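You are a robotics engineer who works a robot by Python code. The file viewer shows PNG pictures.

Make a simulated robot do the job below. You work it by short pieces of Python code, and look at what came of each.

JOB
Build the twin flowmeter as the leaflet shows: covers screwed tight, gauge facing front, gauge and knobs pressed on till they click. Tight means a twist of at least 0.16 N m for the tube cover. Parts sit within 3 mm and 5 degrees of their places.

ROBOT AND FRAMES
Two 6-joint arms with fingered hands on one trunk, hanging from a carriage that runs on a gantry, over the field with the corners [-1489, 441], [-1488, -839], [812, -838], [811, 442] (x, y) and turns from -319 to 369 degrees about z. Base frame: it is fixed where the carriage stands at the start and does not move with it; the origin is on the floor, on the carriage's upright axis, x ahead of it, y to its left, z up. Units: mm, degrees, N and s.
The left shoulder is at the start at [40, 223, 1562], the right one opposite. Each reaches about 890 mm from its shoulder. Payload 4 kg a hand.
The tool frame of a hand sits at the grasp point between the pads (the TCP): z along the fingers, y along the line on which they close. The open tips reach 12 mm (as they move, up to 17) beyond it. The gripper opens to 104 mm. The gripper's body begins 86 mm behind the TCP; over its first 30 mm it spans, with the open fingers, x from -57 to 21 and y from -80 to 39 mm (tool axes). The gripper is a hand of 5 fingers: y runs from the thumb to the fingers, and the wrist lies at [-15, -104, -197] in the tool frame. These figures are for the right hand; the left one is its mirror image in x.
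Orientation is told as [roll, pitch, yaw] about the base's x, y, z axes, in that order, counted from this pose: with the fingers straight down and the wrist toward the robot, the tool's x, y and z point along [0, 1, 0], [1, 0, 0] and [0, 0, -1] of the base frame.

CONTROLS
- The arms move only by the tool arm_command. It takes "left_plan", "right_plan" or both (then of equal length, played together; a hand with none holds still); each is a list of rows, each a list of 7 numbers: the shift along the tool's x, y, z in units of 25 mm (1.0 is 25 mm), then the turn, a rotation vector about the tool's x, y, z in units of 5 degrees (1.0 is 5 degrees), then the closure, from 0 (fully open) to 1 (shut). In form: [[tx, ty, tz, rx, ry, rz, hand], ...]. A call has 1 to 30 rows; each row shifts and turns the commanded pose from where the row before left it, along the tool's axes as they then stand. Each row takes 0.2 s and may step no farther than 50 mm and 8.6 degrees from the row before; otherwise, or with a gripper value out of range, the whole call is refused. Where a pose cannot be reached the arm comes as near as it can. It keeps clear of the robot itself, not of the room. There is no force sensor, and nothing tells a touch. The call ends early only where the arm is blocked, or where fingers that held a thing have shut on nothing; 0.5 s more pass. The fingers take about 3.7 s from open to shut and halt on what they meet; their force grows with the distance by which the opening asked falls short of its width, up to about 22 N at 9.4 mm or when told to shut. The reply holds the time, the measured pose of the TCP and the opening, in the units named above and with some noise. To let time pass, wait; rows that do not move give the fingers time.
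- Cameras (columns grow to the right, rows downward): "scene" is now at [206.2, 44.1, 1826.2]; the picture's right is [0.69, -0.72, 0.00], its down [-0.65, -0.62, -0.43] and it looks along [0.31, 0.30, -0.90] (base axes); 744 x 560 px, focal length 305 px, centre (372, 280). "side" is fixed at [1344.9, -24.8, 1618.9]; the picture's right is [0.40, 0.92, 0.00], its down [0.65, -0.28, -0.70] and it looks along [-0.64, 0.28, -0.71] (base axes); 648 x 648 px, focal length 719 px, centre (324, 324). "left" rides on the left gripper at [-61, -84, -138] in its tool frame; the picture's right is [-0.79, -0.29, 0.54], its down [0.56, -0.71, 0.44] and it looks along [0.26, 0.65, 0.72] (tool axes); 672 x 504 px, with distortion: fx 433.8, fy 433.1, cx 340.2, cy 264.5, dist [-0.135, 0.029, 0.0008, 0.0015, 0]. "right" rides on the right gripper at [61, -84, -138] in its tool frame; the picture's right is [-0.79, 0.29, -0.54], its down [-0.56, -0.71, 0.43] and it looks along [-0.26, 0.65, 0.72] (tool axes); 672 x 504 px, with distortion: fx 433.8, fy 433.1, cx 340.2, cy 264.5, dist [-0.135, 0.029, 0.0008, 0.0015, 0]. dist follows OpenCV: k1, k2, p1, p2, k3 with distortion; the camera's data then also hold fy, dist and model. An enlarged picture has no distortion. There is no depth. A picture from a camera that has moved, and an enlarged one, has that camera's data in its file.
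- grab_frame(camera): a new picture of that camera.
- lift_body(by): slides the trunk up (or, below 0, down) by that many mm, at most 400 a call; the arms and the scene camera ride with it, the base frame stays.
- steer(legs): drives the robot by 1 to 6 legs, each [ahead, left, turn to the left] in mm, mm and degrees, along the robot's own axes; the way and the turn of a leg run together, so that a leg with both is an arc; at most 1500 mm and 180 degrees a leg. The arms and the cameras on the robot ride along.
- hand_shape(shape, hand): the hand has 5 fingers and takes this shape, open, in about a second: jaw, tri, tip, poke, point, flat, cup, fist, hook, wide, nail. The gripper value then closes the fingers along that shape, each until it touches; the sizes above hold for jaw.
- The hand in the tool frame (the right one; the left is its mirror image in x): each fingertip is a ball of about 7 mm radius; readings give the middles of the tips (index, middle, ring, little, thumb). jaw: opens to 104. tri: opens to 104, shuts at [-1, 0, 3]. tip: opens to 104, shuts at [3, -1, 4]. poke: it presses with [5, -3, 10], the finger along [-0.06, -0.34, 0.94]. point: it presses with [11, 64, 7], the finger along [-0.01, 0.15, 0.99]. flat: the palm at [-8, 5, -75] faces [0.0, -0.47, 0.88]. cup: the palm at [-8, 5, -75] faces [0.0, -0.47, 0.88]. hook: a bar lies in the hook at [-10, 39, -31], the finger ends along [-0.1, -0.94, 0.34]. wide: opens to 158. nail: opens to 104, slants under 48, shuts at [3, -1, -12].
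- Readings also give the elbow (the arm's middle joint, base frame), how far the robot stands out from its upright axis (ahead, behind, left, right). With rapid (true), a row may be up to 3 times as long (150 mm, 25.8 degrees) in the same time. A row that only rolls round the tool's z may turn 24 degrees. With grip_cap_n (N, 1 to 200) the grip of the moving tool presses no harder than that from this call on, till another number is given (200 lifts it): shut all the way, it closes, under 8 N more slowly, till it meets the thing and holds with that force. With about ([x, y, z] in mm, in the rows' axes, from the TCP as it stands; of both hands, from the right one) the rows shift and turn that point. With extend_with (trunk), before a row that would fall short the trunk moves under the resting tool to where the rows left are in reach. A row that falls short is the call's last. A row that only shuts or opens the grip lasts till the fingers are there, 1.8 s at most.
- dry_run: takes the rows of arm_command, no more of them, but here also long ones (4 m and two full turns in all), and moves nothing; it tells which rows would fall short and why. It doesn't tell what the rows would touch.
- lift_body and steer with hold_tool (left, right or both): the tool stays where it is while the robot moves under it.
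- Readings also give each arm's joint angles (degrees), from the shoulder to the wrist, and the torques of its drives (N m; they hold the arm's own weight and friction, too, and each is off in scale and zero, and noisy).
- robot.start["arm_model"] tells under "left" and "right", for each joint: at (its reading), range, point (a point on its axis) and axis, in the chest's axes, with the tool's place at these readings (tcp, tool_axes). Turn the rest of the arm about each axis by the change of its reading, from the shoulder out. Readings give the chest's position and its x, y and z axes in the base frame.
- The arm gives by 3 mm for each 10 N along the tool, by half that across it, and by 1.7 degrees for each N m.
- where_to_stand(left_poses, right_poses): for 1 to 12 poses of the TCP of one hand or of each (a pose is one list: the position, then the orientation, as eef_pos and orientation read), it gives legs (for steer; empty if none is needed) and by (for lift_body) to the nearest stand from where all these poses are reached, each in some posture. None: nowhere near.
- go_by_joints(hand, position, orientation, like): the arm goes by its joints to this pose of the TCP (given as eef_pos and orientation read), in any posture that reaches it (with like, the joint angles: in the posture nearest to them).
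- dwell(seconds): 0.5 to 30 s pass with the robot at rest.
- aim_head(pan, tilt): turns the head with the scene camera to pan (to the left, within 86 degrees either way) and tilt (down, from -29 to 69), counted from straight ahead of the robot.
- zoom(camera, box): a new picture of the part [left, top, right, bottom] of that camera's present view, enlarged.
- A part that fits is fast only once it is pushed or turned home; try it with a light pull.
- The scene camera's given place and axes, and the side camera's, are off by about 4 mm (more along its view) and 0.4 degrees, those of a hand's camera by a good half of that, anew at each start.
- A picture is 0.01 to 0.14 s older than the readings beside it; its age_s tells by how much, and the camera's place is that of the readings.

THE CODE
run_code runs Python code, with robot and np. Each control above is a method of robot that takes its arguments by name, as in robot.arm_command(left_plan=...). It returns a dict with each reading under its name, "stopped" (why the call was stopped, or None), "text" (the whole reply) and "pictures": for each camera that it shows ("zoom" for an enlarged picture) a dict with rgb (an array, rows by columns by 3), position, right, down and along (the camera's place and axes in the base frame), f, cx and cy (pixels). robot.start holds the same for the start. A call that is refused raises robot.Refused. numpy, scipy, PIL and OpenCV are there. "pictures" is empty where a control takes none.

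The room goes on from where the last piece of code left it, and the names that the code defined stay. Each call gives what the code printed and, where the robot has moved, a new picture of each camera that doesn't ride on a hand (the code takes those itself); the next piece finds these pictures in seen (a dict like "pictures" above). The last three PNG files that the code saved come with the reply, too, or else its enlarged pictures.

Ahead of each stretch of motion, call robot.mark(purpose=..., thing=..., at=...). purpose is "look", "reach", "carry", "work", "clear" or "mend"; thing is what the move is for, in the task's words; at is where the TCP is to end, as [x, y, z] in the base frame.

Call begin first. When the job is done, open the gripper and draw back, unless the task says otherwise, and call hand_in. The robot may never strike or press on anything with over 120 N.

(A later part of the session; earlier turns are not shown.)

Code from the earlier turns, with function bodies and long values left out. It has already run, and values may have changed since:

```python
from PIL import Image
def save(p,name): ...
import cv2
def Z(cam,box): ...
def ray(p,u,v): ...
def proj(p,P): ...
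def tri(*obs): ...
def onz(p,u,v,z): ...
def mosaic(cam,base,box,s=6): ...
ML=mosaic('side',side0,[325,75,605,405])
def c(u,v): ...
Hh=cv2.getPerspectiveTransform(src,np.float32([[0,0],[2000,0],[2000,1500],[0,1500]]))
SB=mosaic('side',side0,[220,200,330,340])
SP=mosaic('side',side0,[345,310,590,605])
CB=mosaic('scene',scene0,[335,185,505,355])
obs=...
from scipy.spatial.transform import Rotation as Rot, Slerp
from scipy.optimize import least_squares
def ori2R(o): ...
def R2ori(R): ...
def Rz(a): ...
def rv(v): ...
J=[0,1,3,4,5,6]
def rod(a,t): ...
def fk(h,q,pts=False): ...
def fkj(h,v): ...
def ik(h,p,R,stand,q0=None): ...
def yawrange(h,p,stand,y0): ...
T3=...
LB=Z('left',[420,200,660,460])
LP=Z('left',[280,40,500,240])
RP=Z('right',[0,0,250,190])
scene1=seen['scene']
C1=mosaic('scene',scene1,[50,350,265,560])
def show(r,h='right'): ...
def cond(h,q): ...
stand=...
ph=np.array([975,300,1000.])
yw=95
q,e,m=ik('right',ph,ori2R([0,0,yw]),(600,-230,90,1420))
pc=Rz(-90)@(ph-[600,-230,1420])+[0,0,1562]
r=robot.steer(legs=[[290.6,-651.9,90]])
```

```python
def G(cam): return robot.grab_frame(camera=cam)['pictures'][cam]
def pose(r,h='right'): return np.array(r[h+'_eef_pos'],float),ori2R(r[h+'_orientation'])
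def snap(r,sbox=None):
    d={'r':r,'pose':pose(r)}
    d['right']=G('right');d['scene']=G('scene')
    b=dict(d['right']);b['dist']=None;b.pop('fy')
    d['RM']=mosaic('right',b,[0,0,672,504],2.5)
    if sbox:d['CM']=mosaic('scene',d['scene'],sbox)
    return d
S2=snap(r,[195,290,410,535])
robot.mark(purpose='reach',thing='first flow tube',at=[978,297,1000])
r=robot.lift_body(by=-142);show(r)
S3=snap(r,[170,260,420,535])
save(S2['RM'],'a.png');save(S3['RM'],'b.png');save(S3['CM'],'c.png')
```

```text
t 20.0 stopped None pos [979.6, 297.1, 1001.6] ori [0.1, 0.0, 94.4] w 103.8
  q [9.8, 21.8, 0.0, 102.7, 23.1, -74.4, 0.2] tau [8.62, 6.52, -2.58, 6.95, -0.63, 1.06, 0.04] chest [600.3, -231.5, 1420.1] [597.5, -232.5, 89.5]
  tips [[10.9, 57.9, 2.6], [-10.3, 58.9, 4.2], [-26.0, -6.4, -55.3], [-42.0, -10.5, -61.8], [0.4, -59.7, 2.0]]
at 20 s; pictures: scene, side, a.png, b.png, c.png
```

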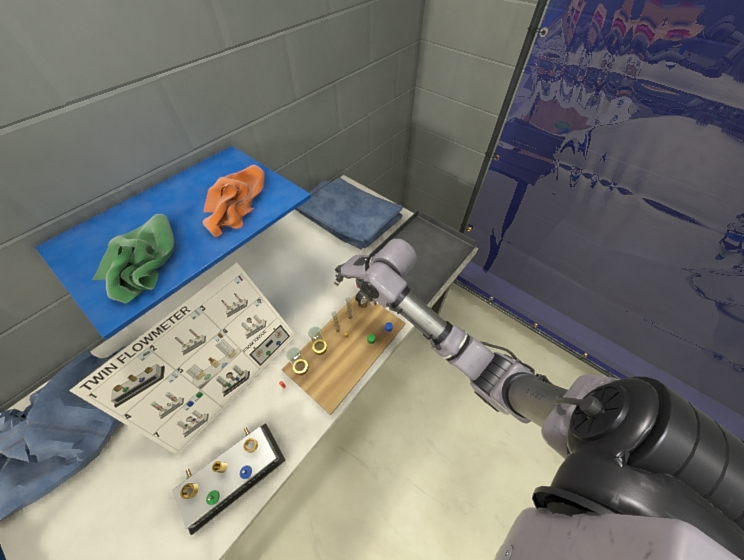

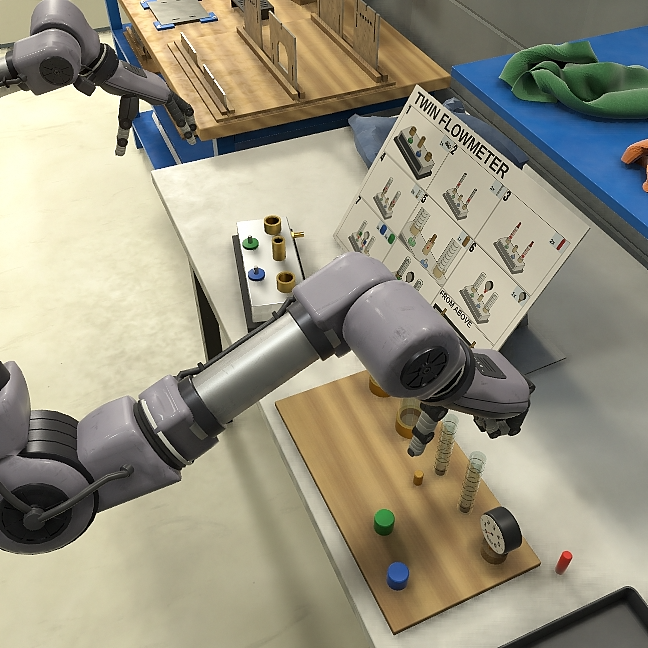

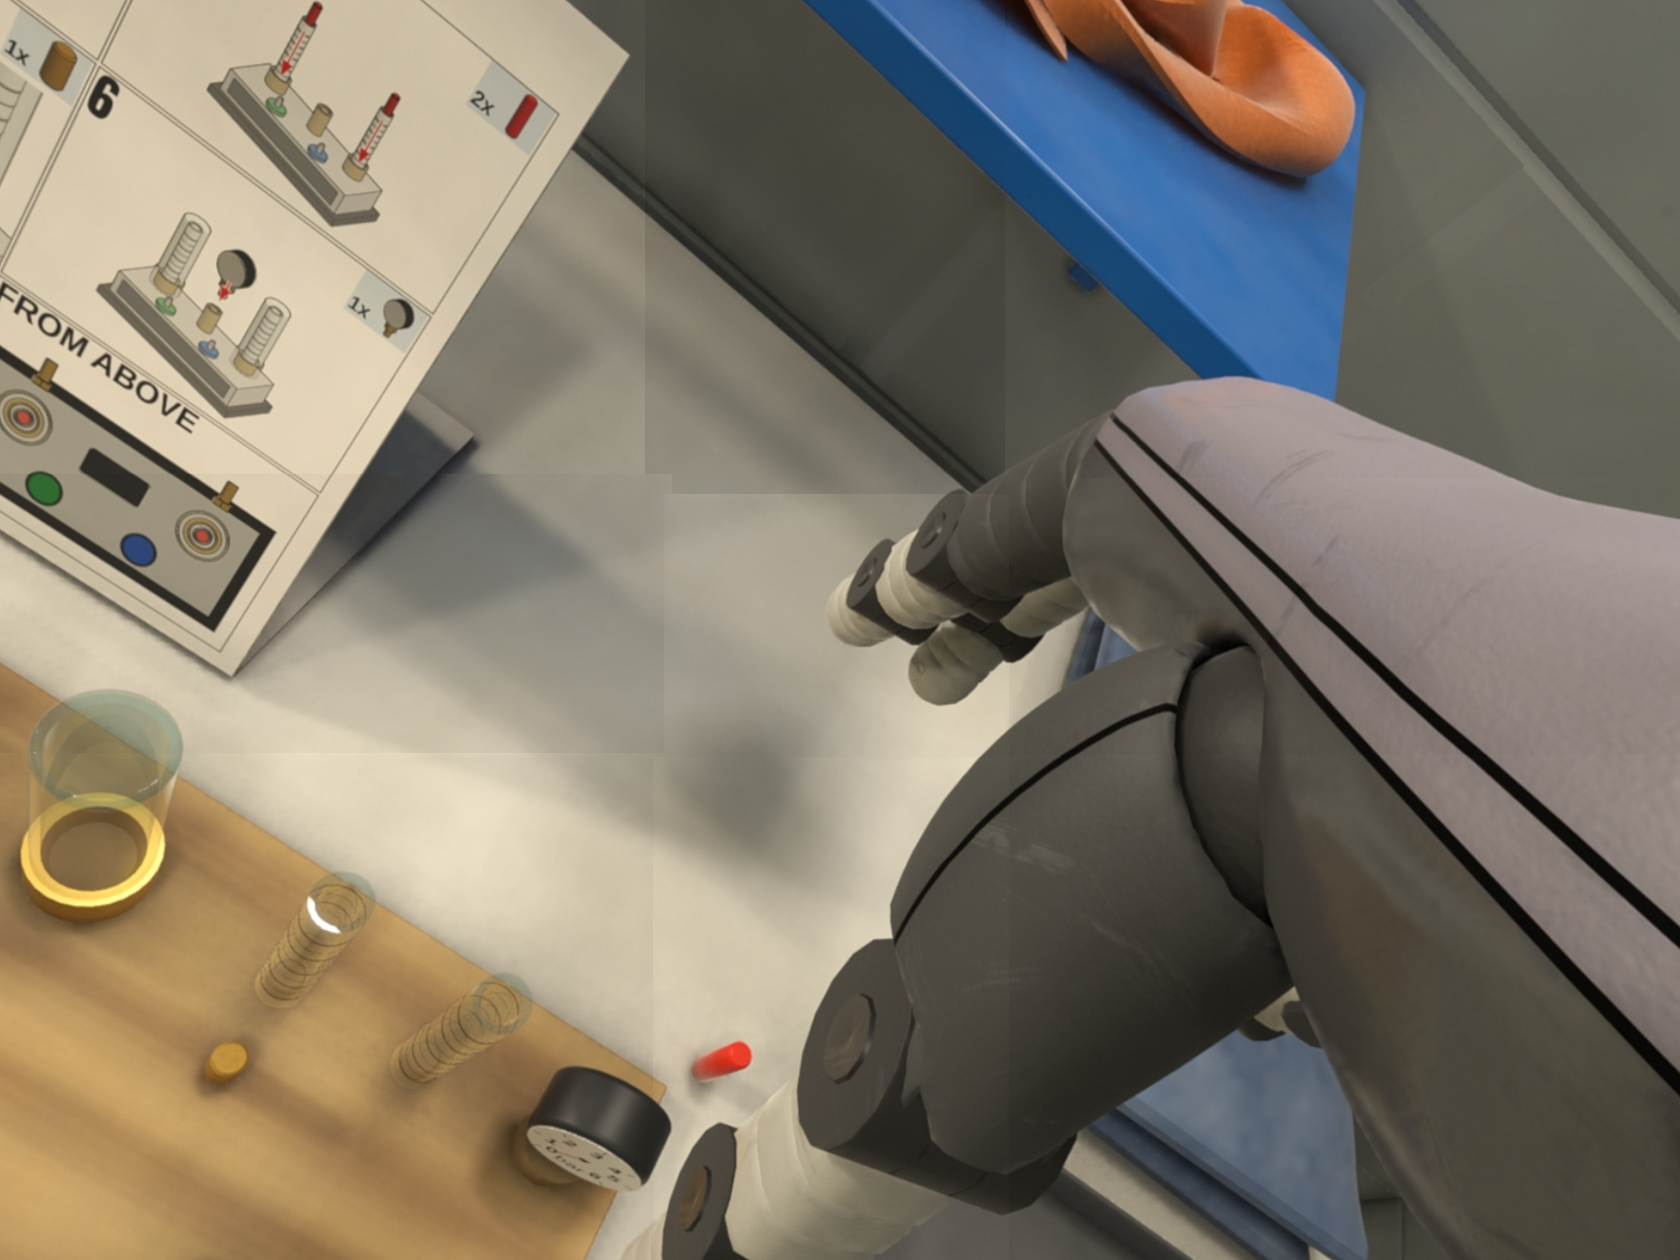

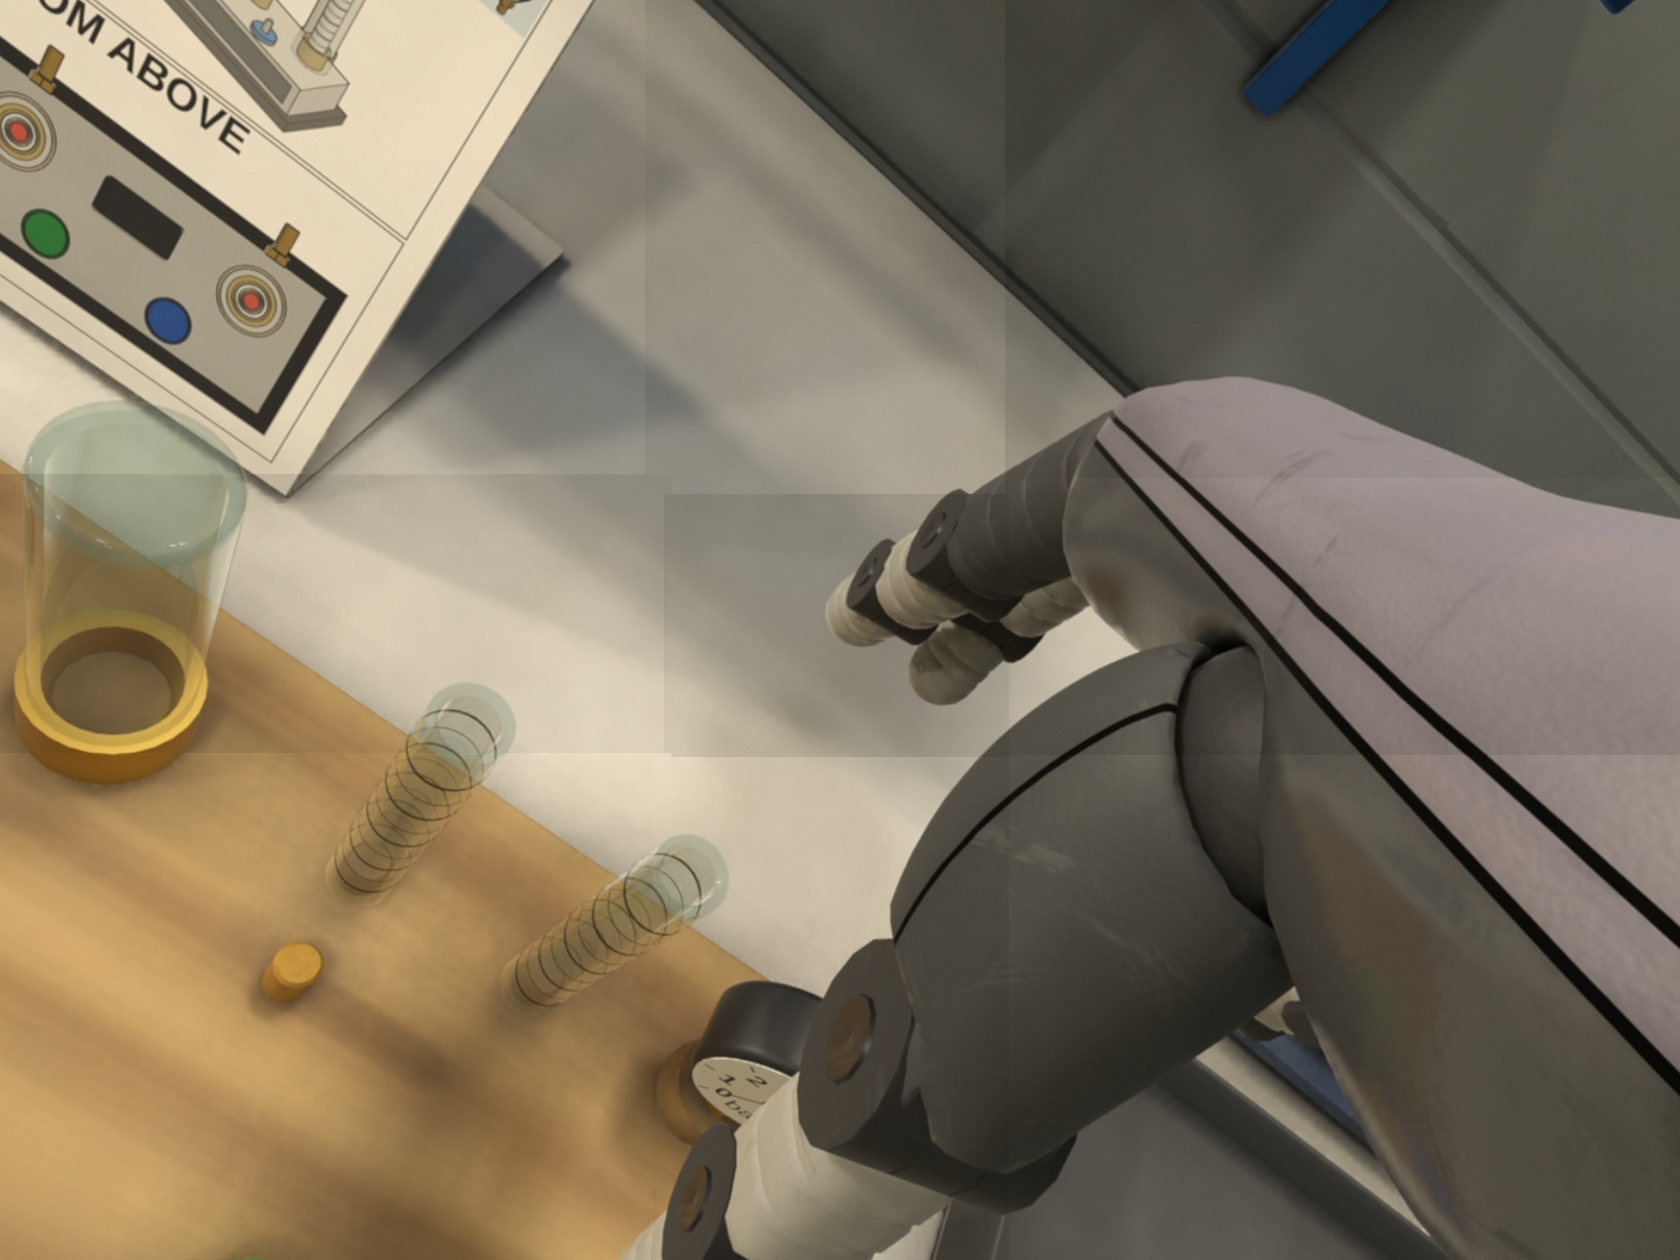

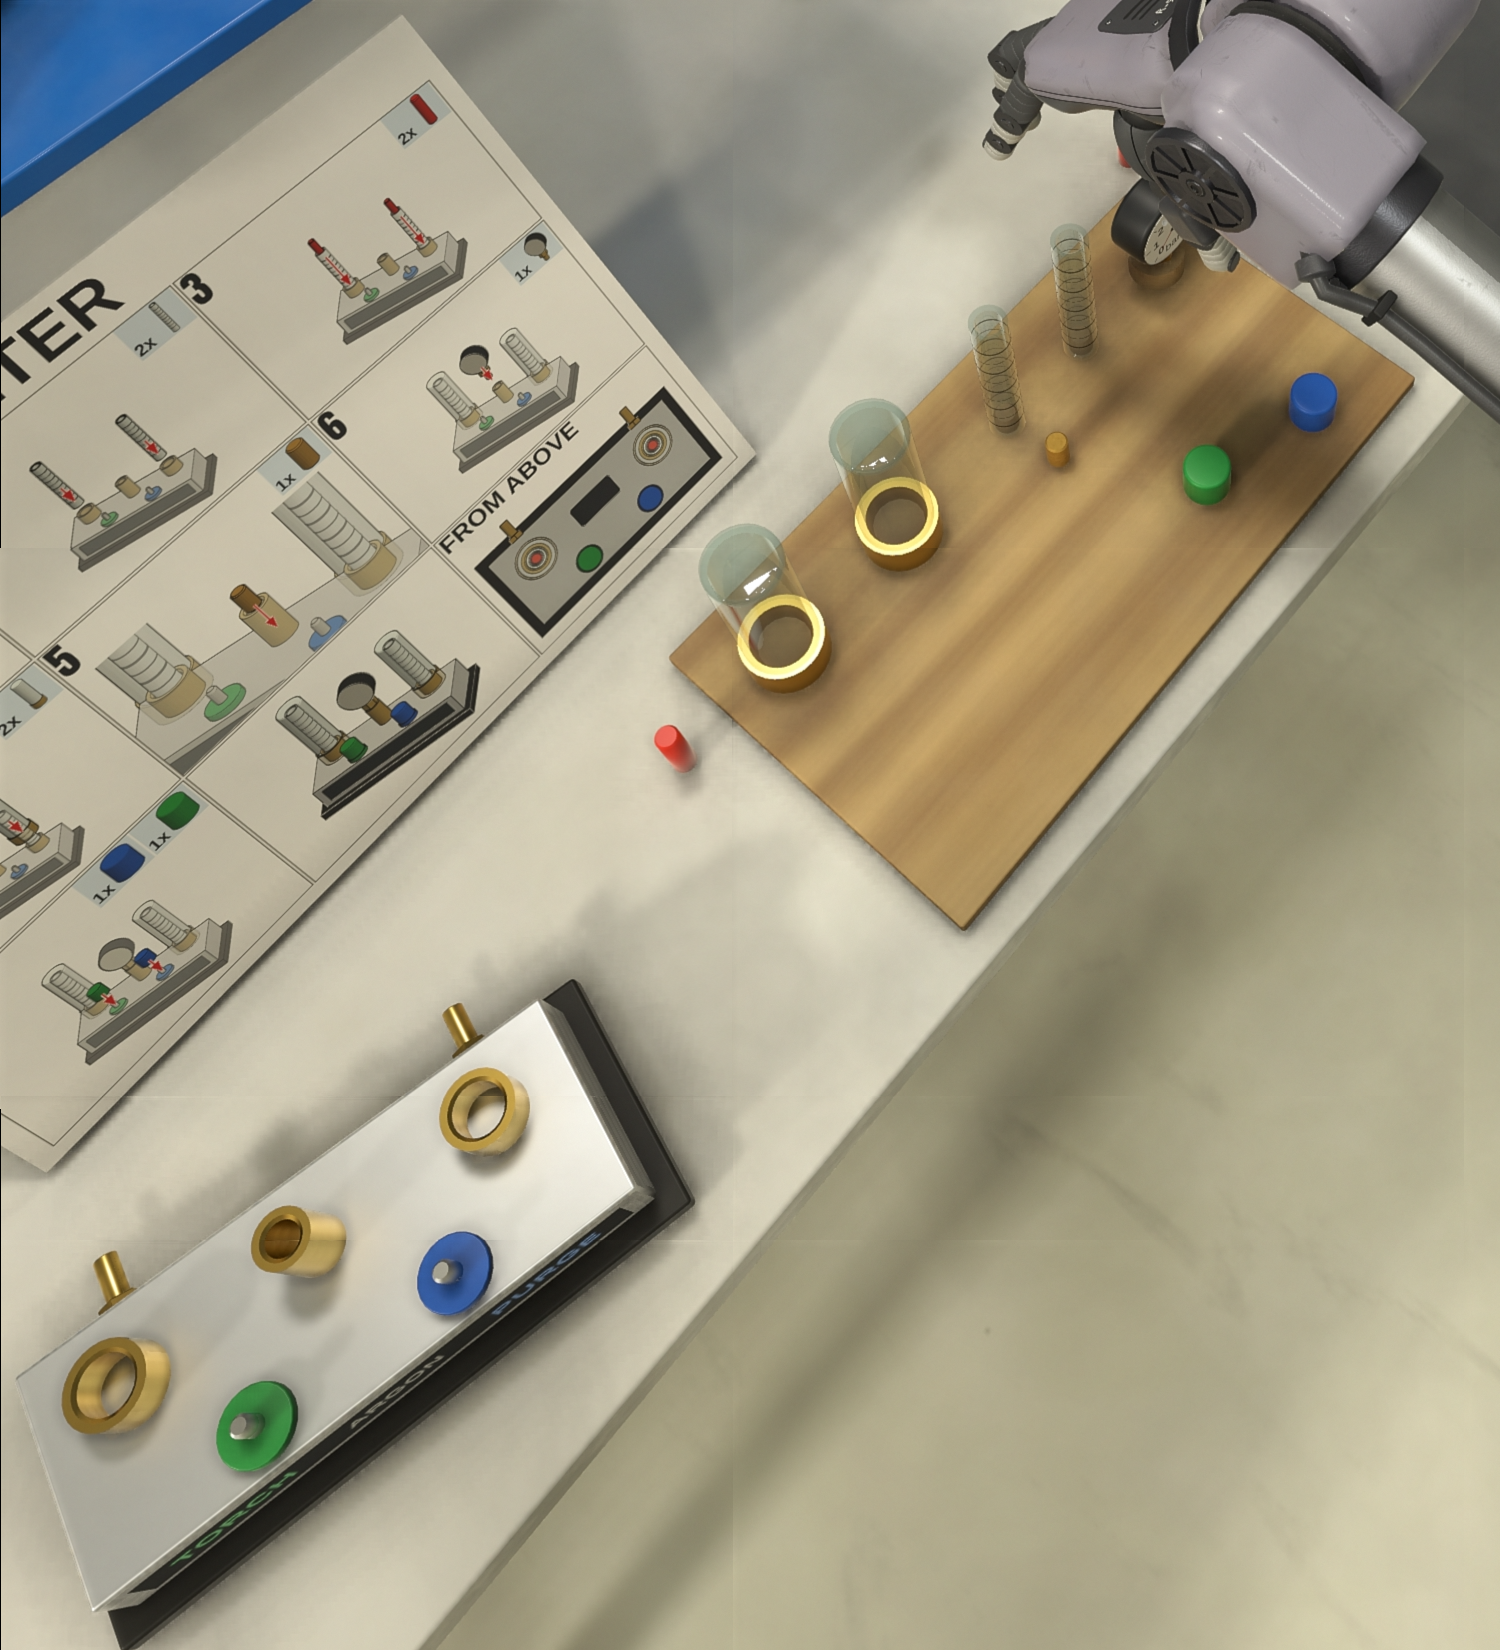

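```python
OB=[]  # (cam, view, pic, name, u, v)
def add(cam,view,p,**kw):
    for n,(u,v) in kw.items(): OB.append((cam,view,{k:x for k,x in p.items() if k!='rgb'},n,u,v))
for n,(a,b) in obs.items():
    if n.startswith('board'):continue
    add('side','side',a[0],**{n:a[1:]})
    if not n.startswith('tub'):add('scene','s0',b[0],**{n:b[1:]})
add('side','side',SP,dRL=(549,77),dRR=(718,278),dG=(542,188),dB=(630,296),fBR=(691,486))
u=cv2.perspectiveTransform(np.float32([[[1955,153]]]),np.linalg.inv(Hh))[0,0];add('side','side',ML,fTR=tuple(u))
add('scene','s0',CB,dRL=(311,332),dRR=(387,258),dG=(340.5,340),dB=(380,300.5))
add('scene','s1',C1,dRL=(286,1009.5),dRR=(205,877),dG=(323,951),dB=(280,882),fl1=(570,801),fl2=(69,322),filt=(428,395),knG=(520,238),knB=(492,133),sockR=(846,920),sockM=(895,1101),stemB=(979,924),stemG=(1051,1115),cov1=(374,669),cov2=(290,539),bodyBR=(782,891),bodyFR=(976,749))
add('scene','s3',S3['CM'],dRL=(536,558.5),dRR=(652,444.5),dG=(589,558),dB=(650.5,497.5),fl1=(666.5,737),filt=(1057,442),knG=(1207,467),knB=(1314,394),tub1=(988,324),tub2=(1070,242),cov1=(741,563),cov2=(869,436),sockR=(477.5,1110),sockM=(281,1240),sockL=(105,1387),stemB=(442,1273),stemG=(239,1427.5),bodyBL=(16,1378),bodyBR=(540,1000),bodyFR=(637,1191),bodyFL=(93,1610),fTR=(430,81))
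add('right','r3',S3['RM'],dRL=(18.5,132),dRR=(251,301),dG=(45.5,234),dB=(168,321),cov2=(135,478),tub1=(471,724),tub2=(686,876),filt=(298,963),fBR=(272,462))
add('right','r2',S2['RM'],dRL=(24,417.5),dRR=(202,536),dG=(44,488),dB=(138.5,550),cov2=(106,745),tub1=(341,903),tub2=(501,1004),filt=(229,1058),fl2=(738,1056),fTR=(558,113),fBR=(222,651))
add('left','l0',LB,sockR=(223.5,89),sockM=(260,190),sockL=(325,347),stemB=(322,107),stemG=(388,245),bodyBR=(172,80),bodyFR=(313,19),bodyFL=(506,394),bodyBL=(297,441))
add('left','l0',LP,knB=(318,63),knG=(333,116),filt=(271,208),fl2=(103,178),fl1=(347,435))
add('right','r0',RP,knG=(429,93),knB=(529,75),filt=(235,13))
def camR(p):
    M=np.array([p['right'],p['down'],p['along']],float).T;u,s,vt=np.linalg.svd(M);return u@vt
def corr(p,e):
    R=camR(p);o=dict(p);o['position']=np.array(p['position'])+R@e[:3];R=R@cv2.Rodrigues(np.radians(e[3:6]))[0]
    o['right'],o['down'],o['along']=R.T;return o
LEV=[('sockL','sockR'),('stemG','stemB'),('bodyFL','bodyBL'),('bodyFL','bodyFR'),('bodyFR','bodyBR'),('fl1','fl2'),('cov1','cov2'),('tub1','tub2'),('knG','knB')]
def BA(verbose=True):
    global PTS,CE,VE
    names=sorted({o[3] for o in OB});cams=['side','scene','left','right'];views=sorted({o[1] for o in OB})
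    X0=np.array([tri(*[(o[2],o[4],o[5]) for o in OB if o[3]==n])[0] for n in names])
    n1=X0.size;n2=n1+24
    Rs=np.array([camR(o[2]) for o in OB]);Cs=np.array([o[2]['position'] for o in OB]);ci=[cams.index(o[0]) for o in OB];vi=[views.index(o[1]) for o in OB];ni=[names.index(o[3]) for o in OB]
    F=np.array([o[2]['f'] for o in OB]);UV=np.array([[o[4]-o[2]['cx'],o[5]-o[2]['cy']] for o in OB])
    sc=np.array([[3,3,5,.3,.3,.3]]*2+[[1.7,1.7,3,.2,.2,.2]]*2)
    def f(x,full=False):
        X=x[:n1].reshape(-1,3);ce=x[n1:n2].reshape(4,6);ve=x[n2:].reshape(-1,6)
        e=ce[ci]+ve[vi]
        P=np.einsum('nji,nj->ni',Rs,X[ni]-Cs)-e[:,:3]
        P=Rot.from_rotvec(-np.radians(e[:,3:])).apply(P)
        res=P[:,:2]/P[:,2:]*F[:,None]-UV
        if full:return res
        return np.r_[res.ravel()/1.2,(ce/sc).ravel(),(ve/[.4,.4,.4,.08,.08,.08]).ravel(),[(X[names.index(a),2]-X[names.index(b),2])/.15 for a,b in LEV]]
    s=least_squares(f,np.r_[X0.ravel(),np.zeros(24+6*len(views))],loss='soft_l1',f_scale=2)
    sd=np.sqrt(np.diag(np.linalg.inv(s.jac.T@s.jac)))
    PTS=dict(zip(names,s.x[:n1].reshape(-1,3)));CE=dict(zip(cams,s.x[n1:n2].reshape(4,6)));VE=dict(zip(views,s.x[n2:].reshape(-1,6)))
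    res=f(s.x,True);print('rms',res.std(),[(o[1],o[3],e.round(1)) for o,e in zip(OB,res) if np.abs(e).max()>3])
    if verbose:
        for i,n in enumerate(names):print(n,PTS[n],sd[3*i:3*i+3])
        for v in VE:print(v,VE[v])
    for i,c_ in enumerate(cams):print(c_,CE[c_],sd[n1+6*i:n1+6*i+6])
BA()
```

```text
rms 0.812780006000837 [('s1', 'sockR', array([ 4.3, -0.1]))]
bodyBL [370.17 328.61 845.91] [0.87 0.8  1.91]
bodyBR [583.21 280.95 845.91] [0.81 0.7  1.89]
bodyFL [351.06 242.13 845.91] [0.86 0.79 1.9 ]
bodyFR [563.53 194.93 845.9 ] [0.79 0.7  1.89]
cov1 [759.56 326.25 923.26] [0.94 0.76 1.82]
cov2 [839.15 327.32 923.26] [1.   0.79 1.82]
dB [766.54 431.65 825.95] [1.02 0.84 1.99]
dG [725.89 430.12 825.93] [0.99 0.82 1.98]
dRL [707.69 440.29 844.73] [0.97 0.81 1.96]
dRR [783.62 443.34 844.71] [1.04 0.86 1.97]
fBR [813.55 423.51 809.01] [1.22 1.14 2.35]
fTR [ 807.83  554.24 1035.9 ] [1.13 1.18 1.91]
filt [921.78 293.98 825.73] [1.12 0.86 1.96]
fl1 [691.18 328.6  835.82] [0.91 0.74 1.94]
fl2 [1092.66  394.57  835.8 ] [1.42 1.1  1.95]
knB [1029.11  207.56  827.33] [1.27 0.97 1.95]
knG [960.76 224.42 827.34] [1.17 0.89 1.95]
sockL [396.67 292.7  866.06] [0.84 0.76 1.88]
sockM [470.36 276.2  882.48] [0.78 0.7  1.87]
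sockR [543.29 260.39 866.11] [0.79 0.69 1.88]
stemB [499.93 225.59 866.35] [0.77 0.69 1.86]
stemG [421.87 243.03 866.35] [0.78 0.72 1.86]
tub1 [919.54 328.85 917.26] [1.12 0.87 1.86]
tub2 [979.28 329.64 917.22] [1.2  0.93 1.86]
l0 [ 0.04  0.05  0.08 -0.02 -0.02 -0.01]
r0 [ 0.11  0.02  0.05 -0.02  0.05  0.03]
r2 [ 0.05 -0.01  0.09  0.03 -0.02 -0.06]
r3 [-0.05  0.02 -0.18 -0.   -0.04  0.04]
s0 [ 0.02 -0.06 -0.04  0.07  0.02  0.04]
s1 [ 0.04  0.11 -0.03 -0.1  -0.   -0.01]
s3 [-0.05 -0.06  0.03  0.02 -0.01 -0.05]
side [ 0.   -0.01  0.01  0.02  0.01  0.  ]
side [ 0.2  -0.38  1.79  0.23  0.12  0.03] [1.75 1.82 2.19 0.11 0.12 0.12]
scene [  0.45  -0.64 -10.08  -0.07   0.12  -0.31] [1.05 1.46 1.87 0.09 0.08 0.1 ]
left [ 0.77  0.97  6.59 -0.15 -0.16 -0.04] [1.31 1.22 1.54 0.12 0.13 0.14]
right [ 2.44  0.62 -1.72  0.01 -0.09  0.08] [1.25 1.17 1.46 0.11 0.11 0.1 ]
at 20 s; pictures: none, as the robot has not moved
```

```python
def cc(p,cam,view=None): return corr(p,CE[cam]+(VE[view] if view in VE else 0))
def planeview(p,c,ex,ey,hx,hy,s=10,grid=5,label=None):
    gx,gy=np.meshgrid(np.arange(-hx*s,hx*s+1)/s,np.arange(hy*s,-hy*s-1,-1)/s)
    P=np.array(c)+gx.reshape(-1,1)*np.array(ex)+gy.reshape(-1,1)*np.array(ey)
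    uv=proj(p,P).reshape(gx.shape+(2,)).astype(np.float32)
    im=cv2.remap(p['rgb'],uv[...,0],uv[...,1],cv2.INTER_CUBIC)
    if grid:
        ov=im.copy()
        for k in range(-int(hx//grid),int(hx//grid)+1): x=int((hx+k*grid)*s);cv2.line(ov,(x,0),(x,9999),(255,0,255) if k==0 else (0,120,255),1)
        for k in range(-int(hy//grid),int(hy//grid)+1): y=int((hy+k*grid)*s);cv2.line(ov,(0,y),(9999,y),(255,0,255) if k==0 else (0,120,255),1)
        im=cv2.addWeighted(im,.6,ov,.4,0)
    if label:cv2.putText(im,label,(4,16),0,.55,(255,0,0),2)
    return im
def ortho(p,c,h=20,s=10,label=None,grid=5): return planeview(p,c,[1,0,0],[0,1,0],h,h,s,grid,label)
def tile(ims,n,name):
    h=max(i.shape[0] for i in ims);w=max(i.shape[1] for i in ims)
    o=np.zeros((h*((len(ims)+n-1)//n),w*n,3),np.uint8)
    for k,i in enumerate(ims):o[k//n*h:k//n*h+i.shape[0],k%n*w:k%n*w+i.shape[1]]=i
    Image.fromarray(o).save(name)
sb=cc(SB,'side','side');sp=cc(SP,'side','side');r3=cc(S3['RM'],'right','r3')
tile([ortho(sb,PTS[n],label=n) for n in ['sockL','sockM','sockR','stemB']]+[ortho(sp,PTS[n],label=n) for n in ['tub2','cov2','fl2','filt']]+[ortho(r3,PTS[n],label=n) for n in ['tub2','cov2','filt']]+[ortho(sp,PTS['knG'],label='knG')],4,'a.png')
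```

```text
at 20 s; pictures: a.png
```

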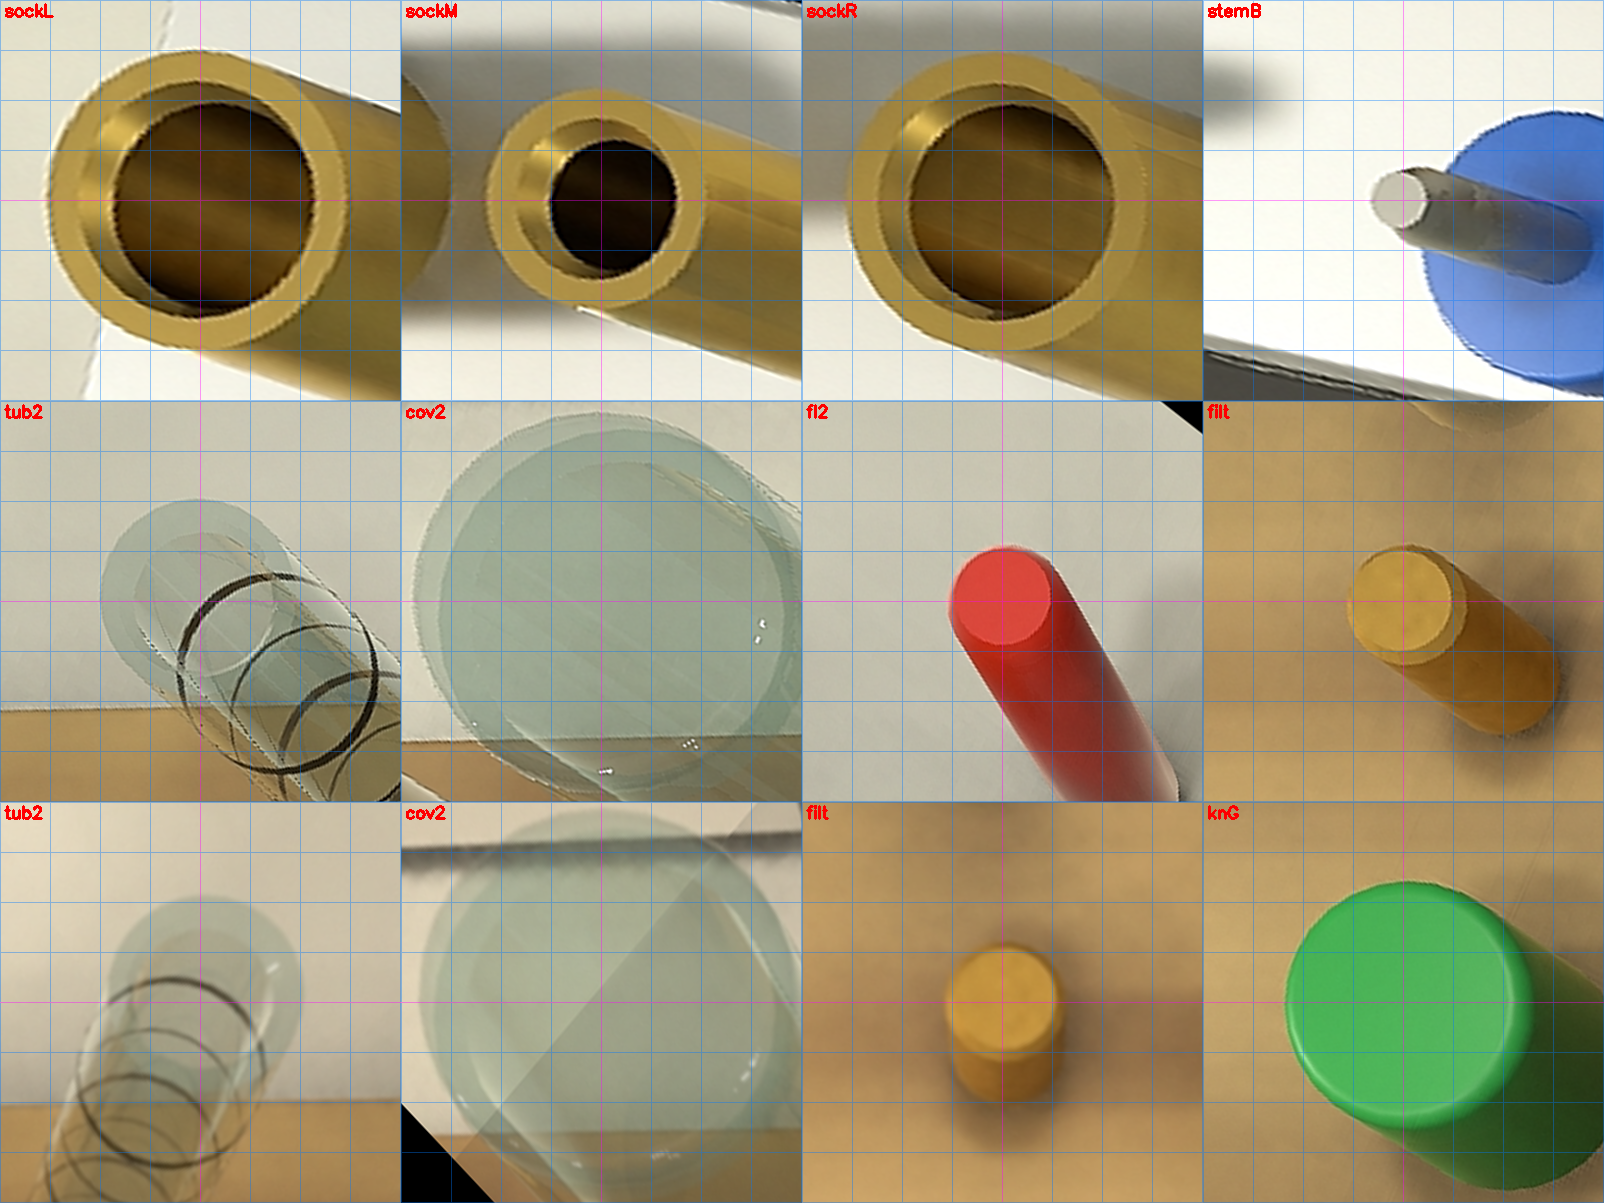

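```python
cur=r;grip={'right':0.,'left':0.}
def cl(w): return float(np.clip(1-w/104.,0,1))
def Y(yaw): return ori2R([0,0,yaw])
def standof(r):
    a=np.array(r['chest axes'])[0];c_=r['chest position'];return (c_[0],c_[1],np.degrees(np.arctan2(a[1],a[0])),c_[2])
def mkrows(p0,Ra,wps,g0,step=30,rstep=7):
    # wps: (pos,R or None,closure or None[,step])
    poses=[];p,R,g=np.array(p0,float),Ra,g0
    for w in wps:
        p1=np.array(w[0],float);R1=R if w[1] is None else w[1];g1=g if w[2] is None else w[2];st=w[3] if len(w)>3 else step
        v=Rot.from_matrix(R.T@R1).as_rotvec();n=int(max(1,np.ceil(np.linalg.norm(p1-p)/st),np.ceil(np.degrees(np.linalg.norm(v))/rstep)))
        for i in range(1,n+1):poses.append((p+(p1-p)*i/n,R@Rot.from_rotvec(v*i/n).as_matrix(),g1))
        p,R,g=p1,R1,g1
    rows=[];p,R=np.array(p0,float),Ra
    for p1,R1,g in poses:
        rows.append(np.r_[R.T@(p1-p)/25,np.degrees(Rot.from_matrix(R.T@R1).as_rotvec())/5,g].tolist());p,R=p1,R1
    return rows,poses
def check(poses,h='right'):
    q=cur[h+'_joint angles'];mm=99;cm=999
    for p,R,g in poses:
        q2,e,m=ik(h,p,R,standof(cur),q)
        assert e<1 and np.abs(q2-np.array(q)).max()<35,('unreachable',p,q2,e)
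        q=q2;mm=min(mm,m);cm=min(cm,cond(h,q))
    return mm,cm
def move(wps,h='right',step=30,rstep=7,start=None,quiet=False,**kw):
    global cur
    p0,Ra=pose(cur,h) if start is None else start
    rows,poses=mkrows(p0,Ra,wps,grip[h],step,rstep);mm=check(poses,h)
    for i in range(0,len(rows),30):
        cur=robot.arm_command(**{h+'_plan':rows[i:i+30]},**kw)
        if cur['stopped']:print(cur['text']);break
    grip[h]=rows[-1][6]
    if not quiet:show(cur,h);print('  err',pose(cur,h)[0]-poses[-1][0],'margin',np.round(mm))
    return cur
def ZP(cam,P,half,base=None):
    b=dict(G(cam) if base is None else base);b['dist']=None;b.pop('fy',None);bc=cc(b,cam,'side' if cam=='side' else None)
    u,v=proj(bc,P);d=(np.array(P)-bc['position'])@bc['along'];H,Wd=b['rgb'].shape[:2]
    hh=max(half*b['f']/d,H/12);hw=hh*Wd/H
    u=np.clip(u,hw,Wd-hw);v=np.clip(v,hh,H-hh)
    z=Z(cam,[u-hw,v-hh,u+hw,v+hh]);o=cc(z,cam,'side' if cam=='side' else None);o['raw']=z;return o
def circ(c,r,R=np.eye(3),n=72):
    t=np.linspace(0,2*np.pi,n);return np.array(c)+r*(np.outer(np.cos(t),R[:,0])+np.outer(np.sin(t),R[:,1]))
def draw(p,circles=(),tips=False,pts=(),h='right'):
    im=p['rgb'].copy()
    for k,c_ in enumerate(circles):
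        for u,v in proj(p,circ(*c_,n=37)):cv2.circle(im,(int(round(u)),int(round(v))),1,[(255,0,255),(0,255,255),(255,0,0),(0,0,255)][k%4],-1)
    for P in pts:
        u,v=proj(p,P);cv2.drawMarker(im,(int(round(u)),int(round(v))),(255,0,0),cv2.MARKER_CROSS,12,1)
    if tips:
        p0,Ra=pose(cur,h)
        for i in (0,1,4):
            P=p0+Ra@np.array(cur[h+'_fingertips'][i]);u,v=proj(p,P);rr=7*p['f']/((P-p['position'])@p['along'])
            cv2.circle(im,(int(round(u)),int(round(v))),int(round(rr)),(0,255,0),1)
    return im
tp=PTS['tub2']+[0,.3,0]
robot.mark(purpose='reach',thing='first flow tube',at=[978,330,902])
move([([tp[0]-1,tp[1],935],Y(95),cl(42))],step=12)
V={c_:ZP(c_,tp+[0,0,10],45) for c_ in ['side','scene','right']}
tile([draw(V[c_],[(tp,9.8)],True) for c_ in V],3,'a.png')
save(ZP('side',tp+[0,-20,70],110),'b.png')
```

```text
t 22.0 stopped None pos [977.1, 329.5, 934.2] ori [0.1, 0.0, 95.0] w 39.9
  q [14.6, 16.5, 0.0, 85.8, 20.8, -63.8, -7.3] tau [9.48, 6.5, -1.93, 7.97, -0.46, 0.94, 0.04] chest [600.3, -231.5, 1420.0] [597.5, -232.5, 89.5]
  tips [[7.3, 26.9, 4.8], [-9.6, 27.8, 3.6], [-26.2, -7.5, -56.3], [-42.0, -10.5, -61.8], [0.2, -26.8, 2.3]]
  err [-1.18 -0.44 -0.8 ] margin [40. 95.]
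at 22 s; pictures: scene, side, b.png
```

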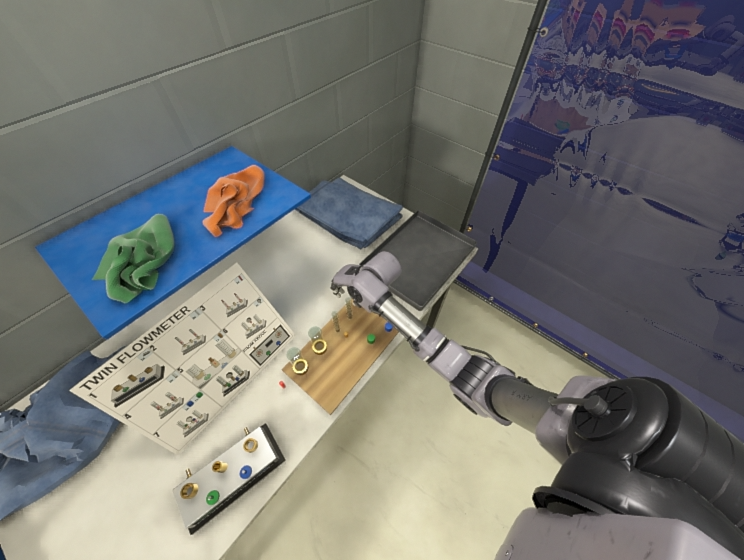

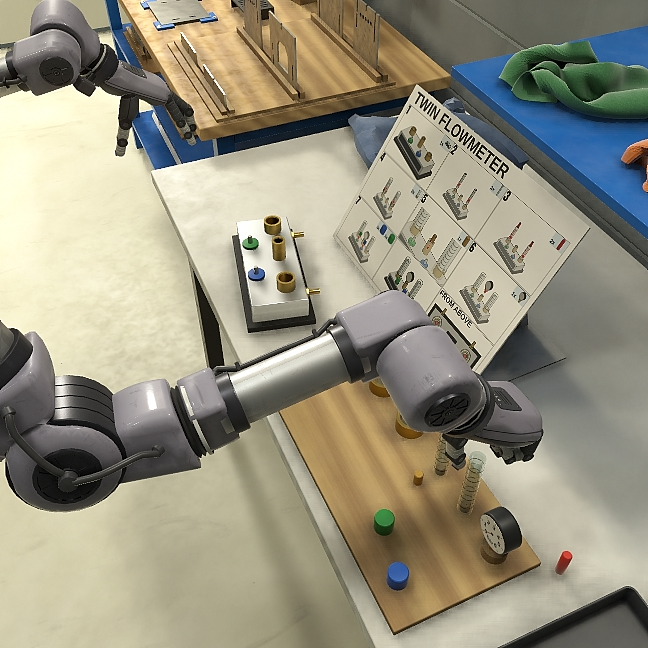

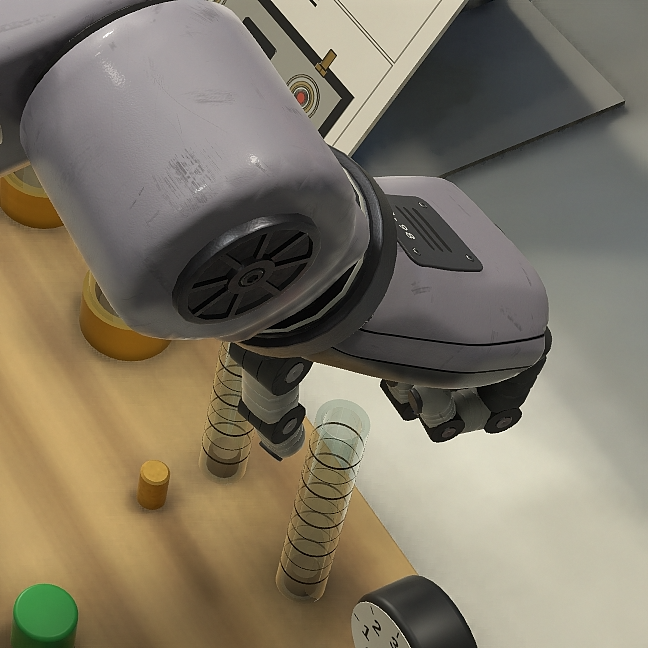

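View /workdir/runs/start0/a.png

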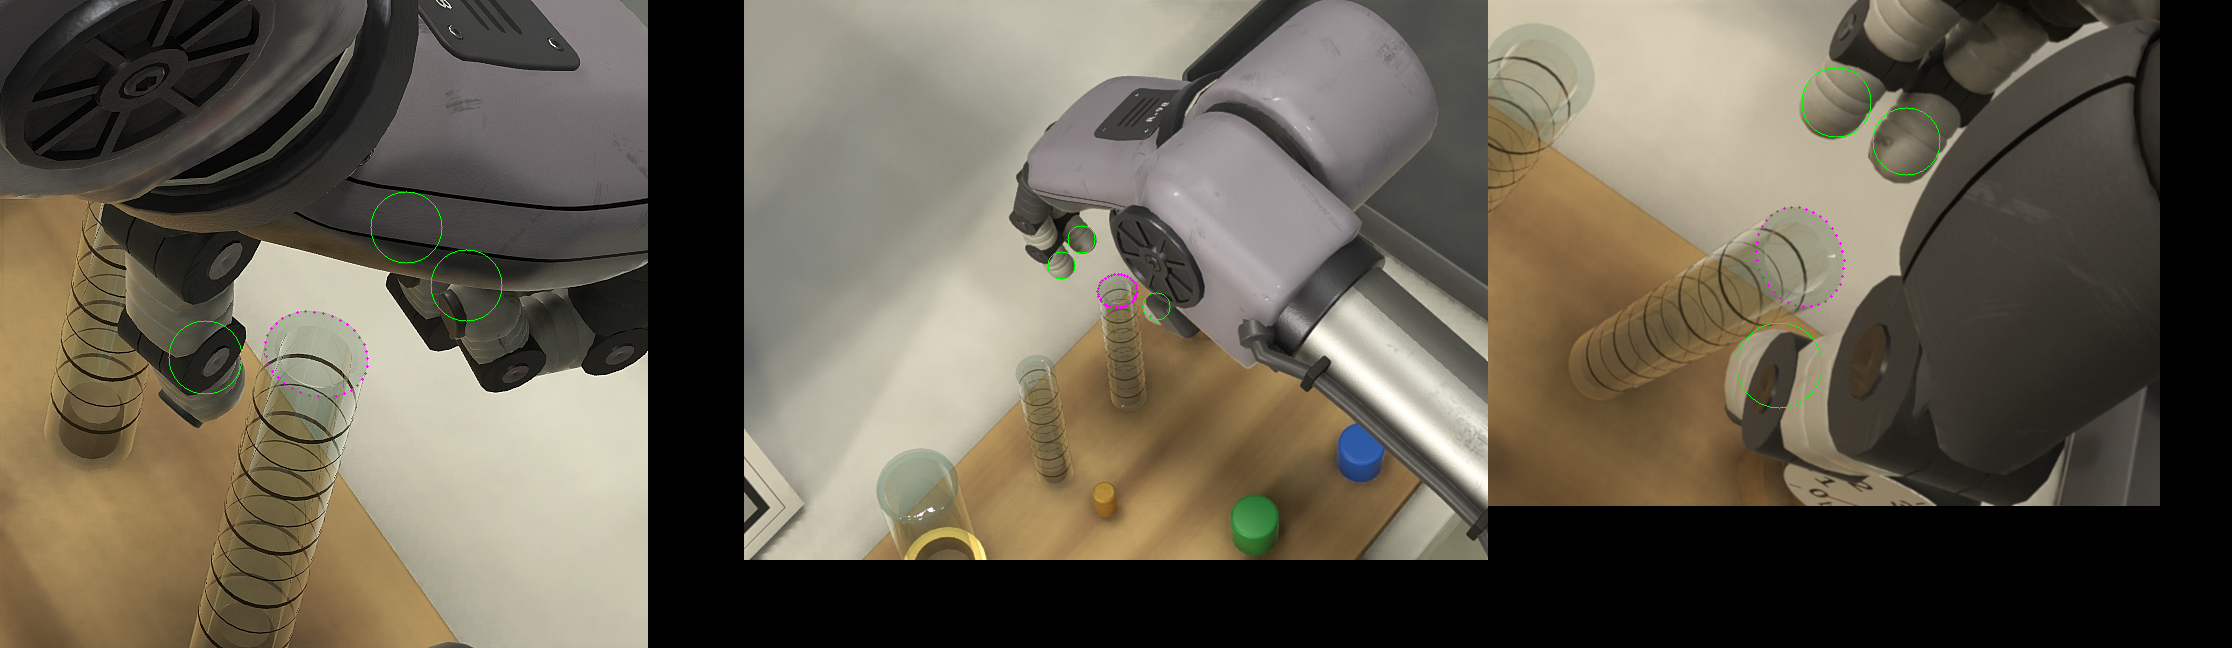

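```python
def look(P,half,circles=(),cams=('side','scene','right'),tips=False,pts=(),name='a.png'):
    global V
    V={c_:ZP(c_,P,half) for c_ in cams}
    ims=[]
    for c_ in cams:
        im=draw(V[c_],circles,tips,pts);o=(im.shape[1]-648)//2;ims.append(im[:,o:o+648])
    tile(ims,3,name)
move([([977.5,330,902],Y(95),None)],step=12)
look(tp+[0,0,-15],45,[(tp,9.8)],tips=True,name='a.png')
def gripto(c_,cap=None,h='right',n=1):
    global cur
    kw={} if cap is None else {'grip_cap_n':cap}
    cur=robot.arm_command(**{h+'_plan':[[0,0,0,0,0,0,c_]]*n},**kw);grip[h]=c_;show(cur,h)
gripto(1,10)
look(tp+[0,0,-50],65,[(tp,9.8),(tp-[0,0,113],9.8)],tips=True,name='b.png')
```

```text
t 22.9 stopped None pos [977.1, 328.8, 901.7] ori [0.1, 0.0, 95.0] w 39.9
  q [14.8, 15.4, 0.0, 80.0, 20.8, -58.5, -9.5] tau [9.87, 5.26, -3.02, 7.35, -0.68, 0.9, -0.04] chest [600.2, -231.6, 1420.0] [597.5, -232.5, 89.5]
  tips [[7.3, 26.9, 4.8], [-9.6, 27.8, 3.6], [-26.2, -7.5, -56.3], [-42.0, -10.5, -61.8], [0.2, -26.8, 2.3]]
  err [-0.4 -1.2 -0.3] margin [38. 94.]
t 25.0 stopped None pos [977.3, 328.8, 902.1] ori [0.1, 0.0, 95.0] w 9.8
  q [14.7, 15.4, 0.0, 80.1, 20.7, -58.5, -9.4] tau [9.29, 6.04, -2.93, 7.32, -0.5, 0.92, 0.06] chest [600.3, -231.5, 1420.0] [597.5, -232.5, 89.5]
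  tips [[6.0, 10.1, 4.7], [-9.7, 10.6, 3.8], [-25.4, -6.2, -60.5], [-41.6, -10.6, -65.5], [-0.4, -16.8, 3.0]]
at 25 s; pictures: scene, side, a.png, b.png
```

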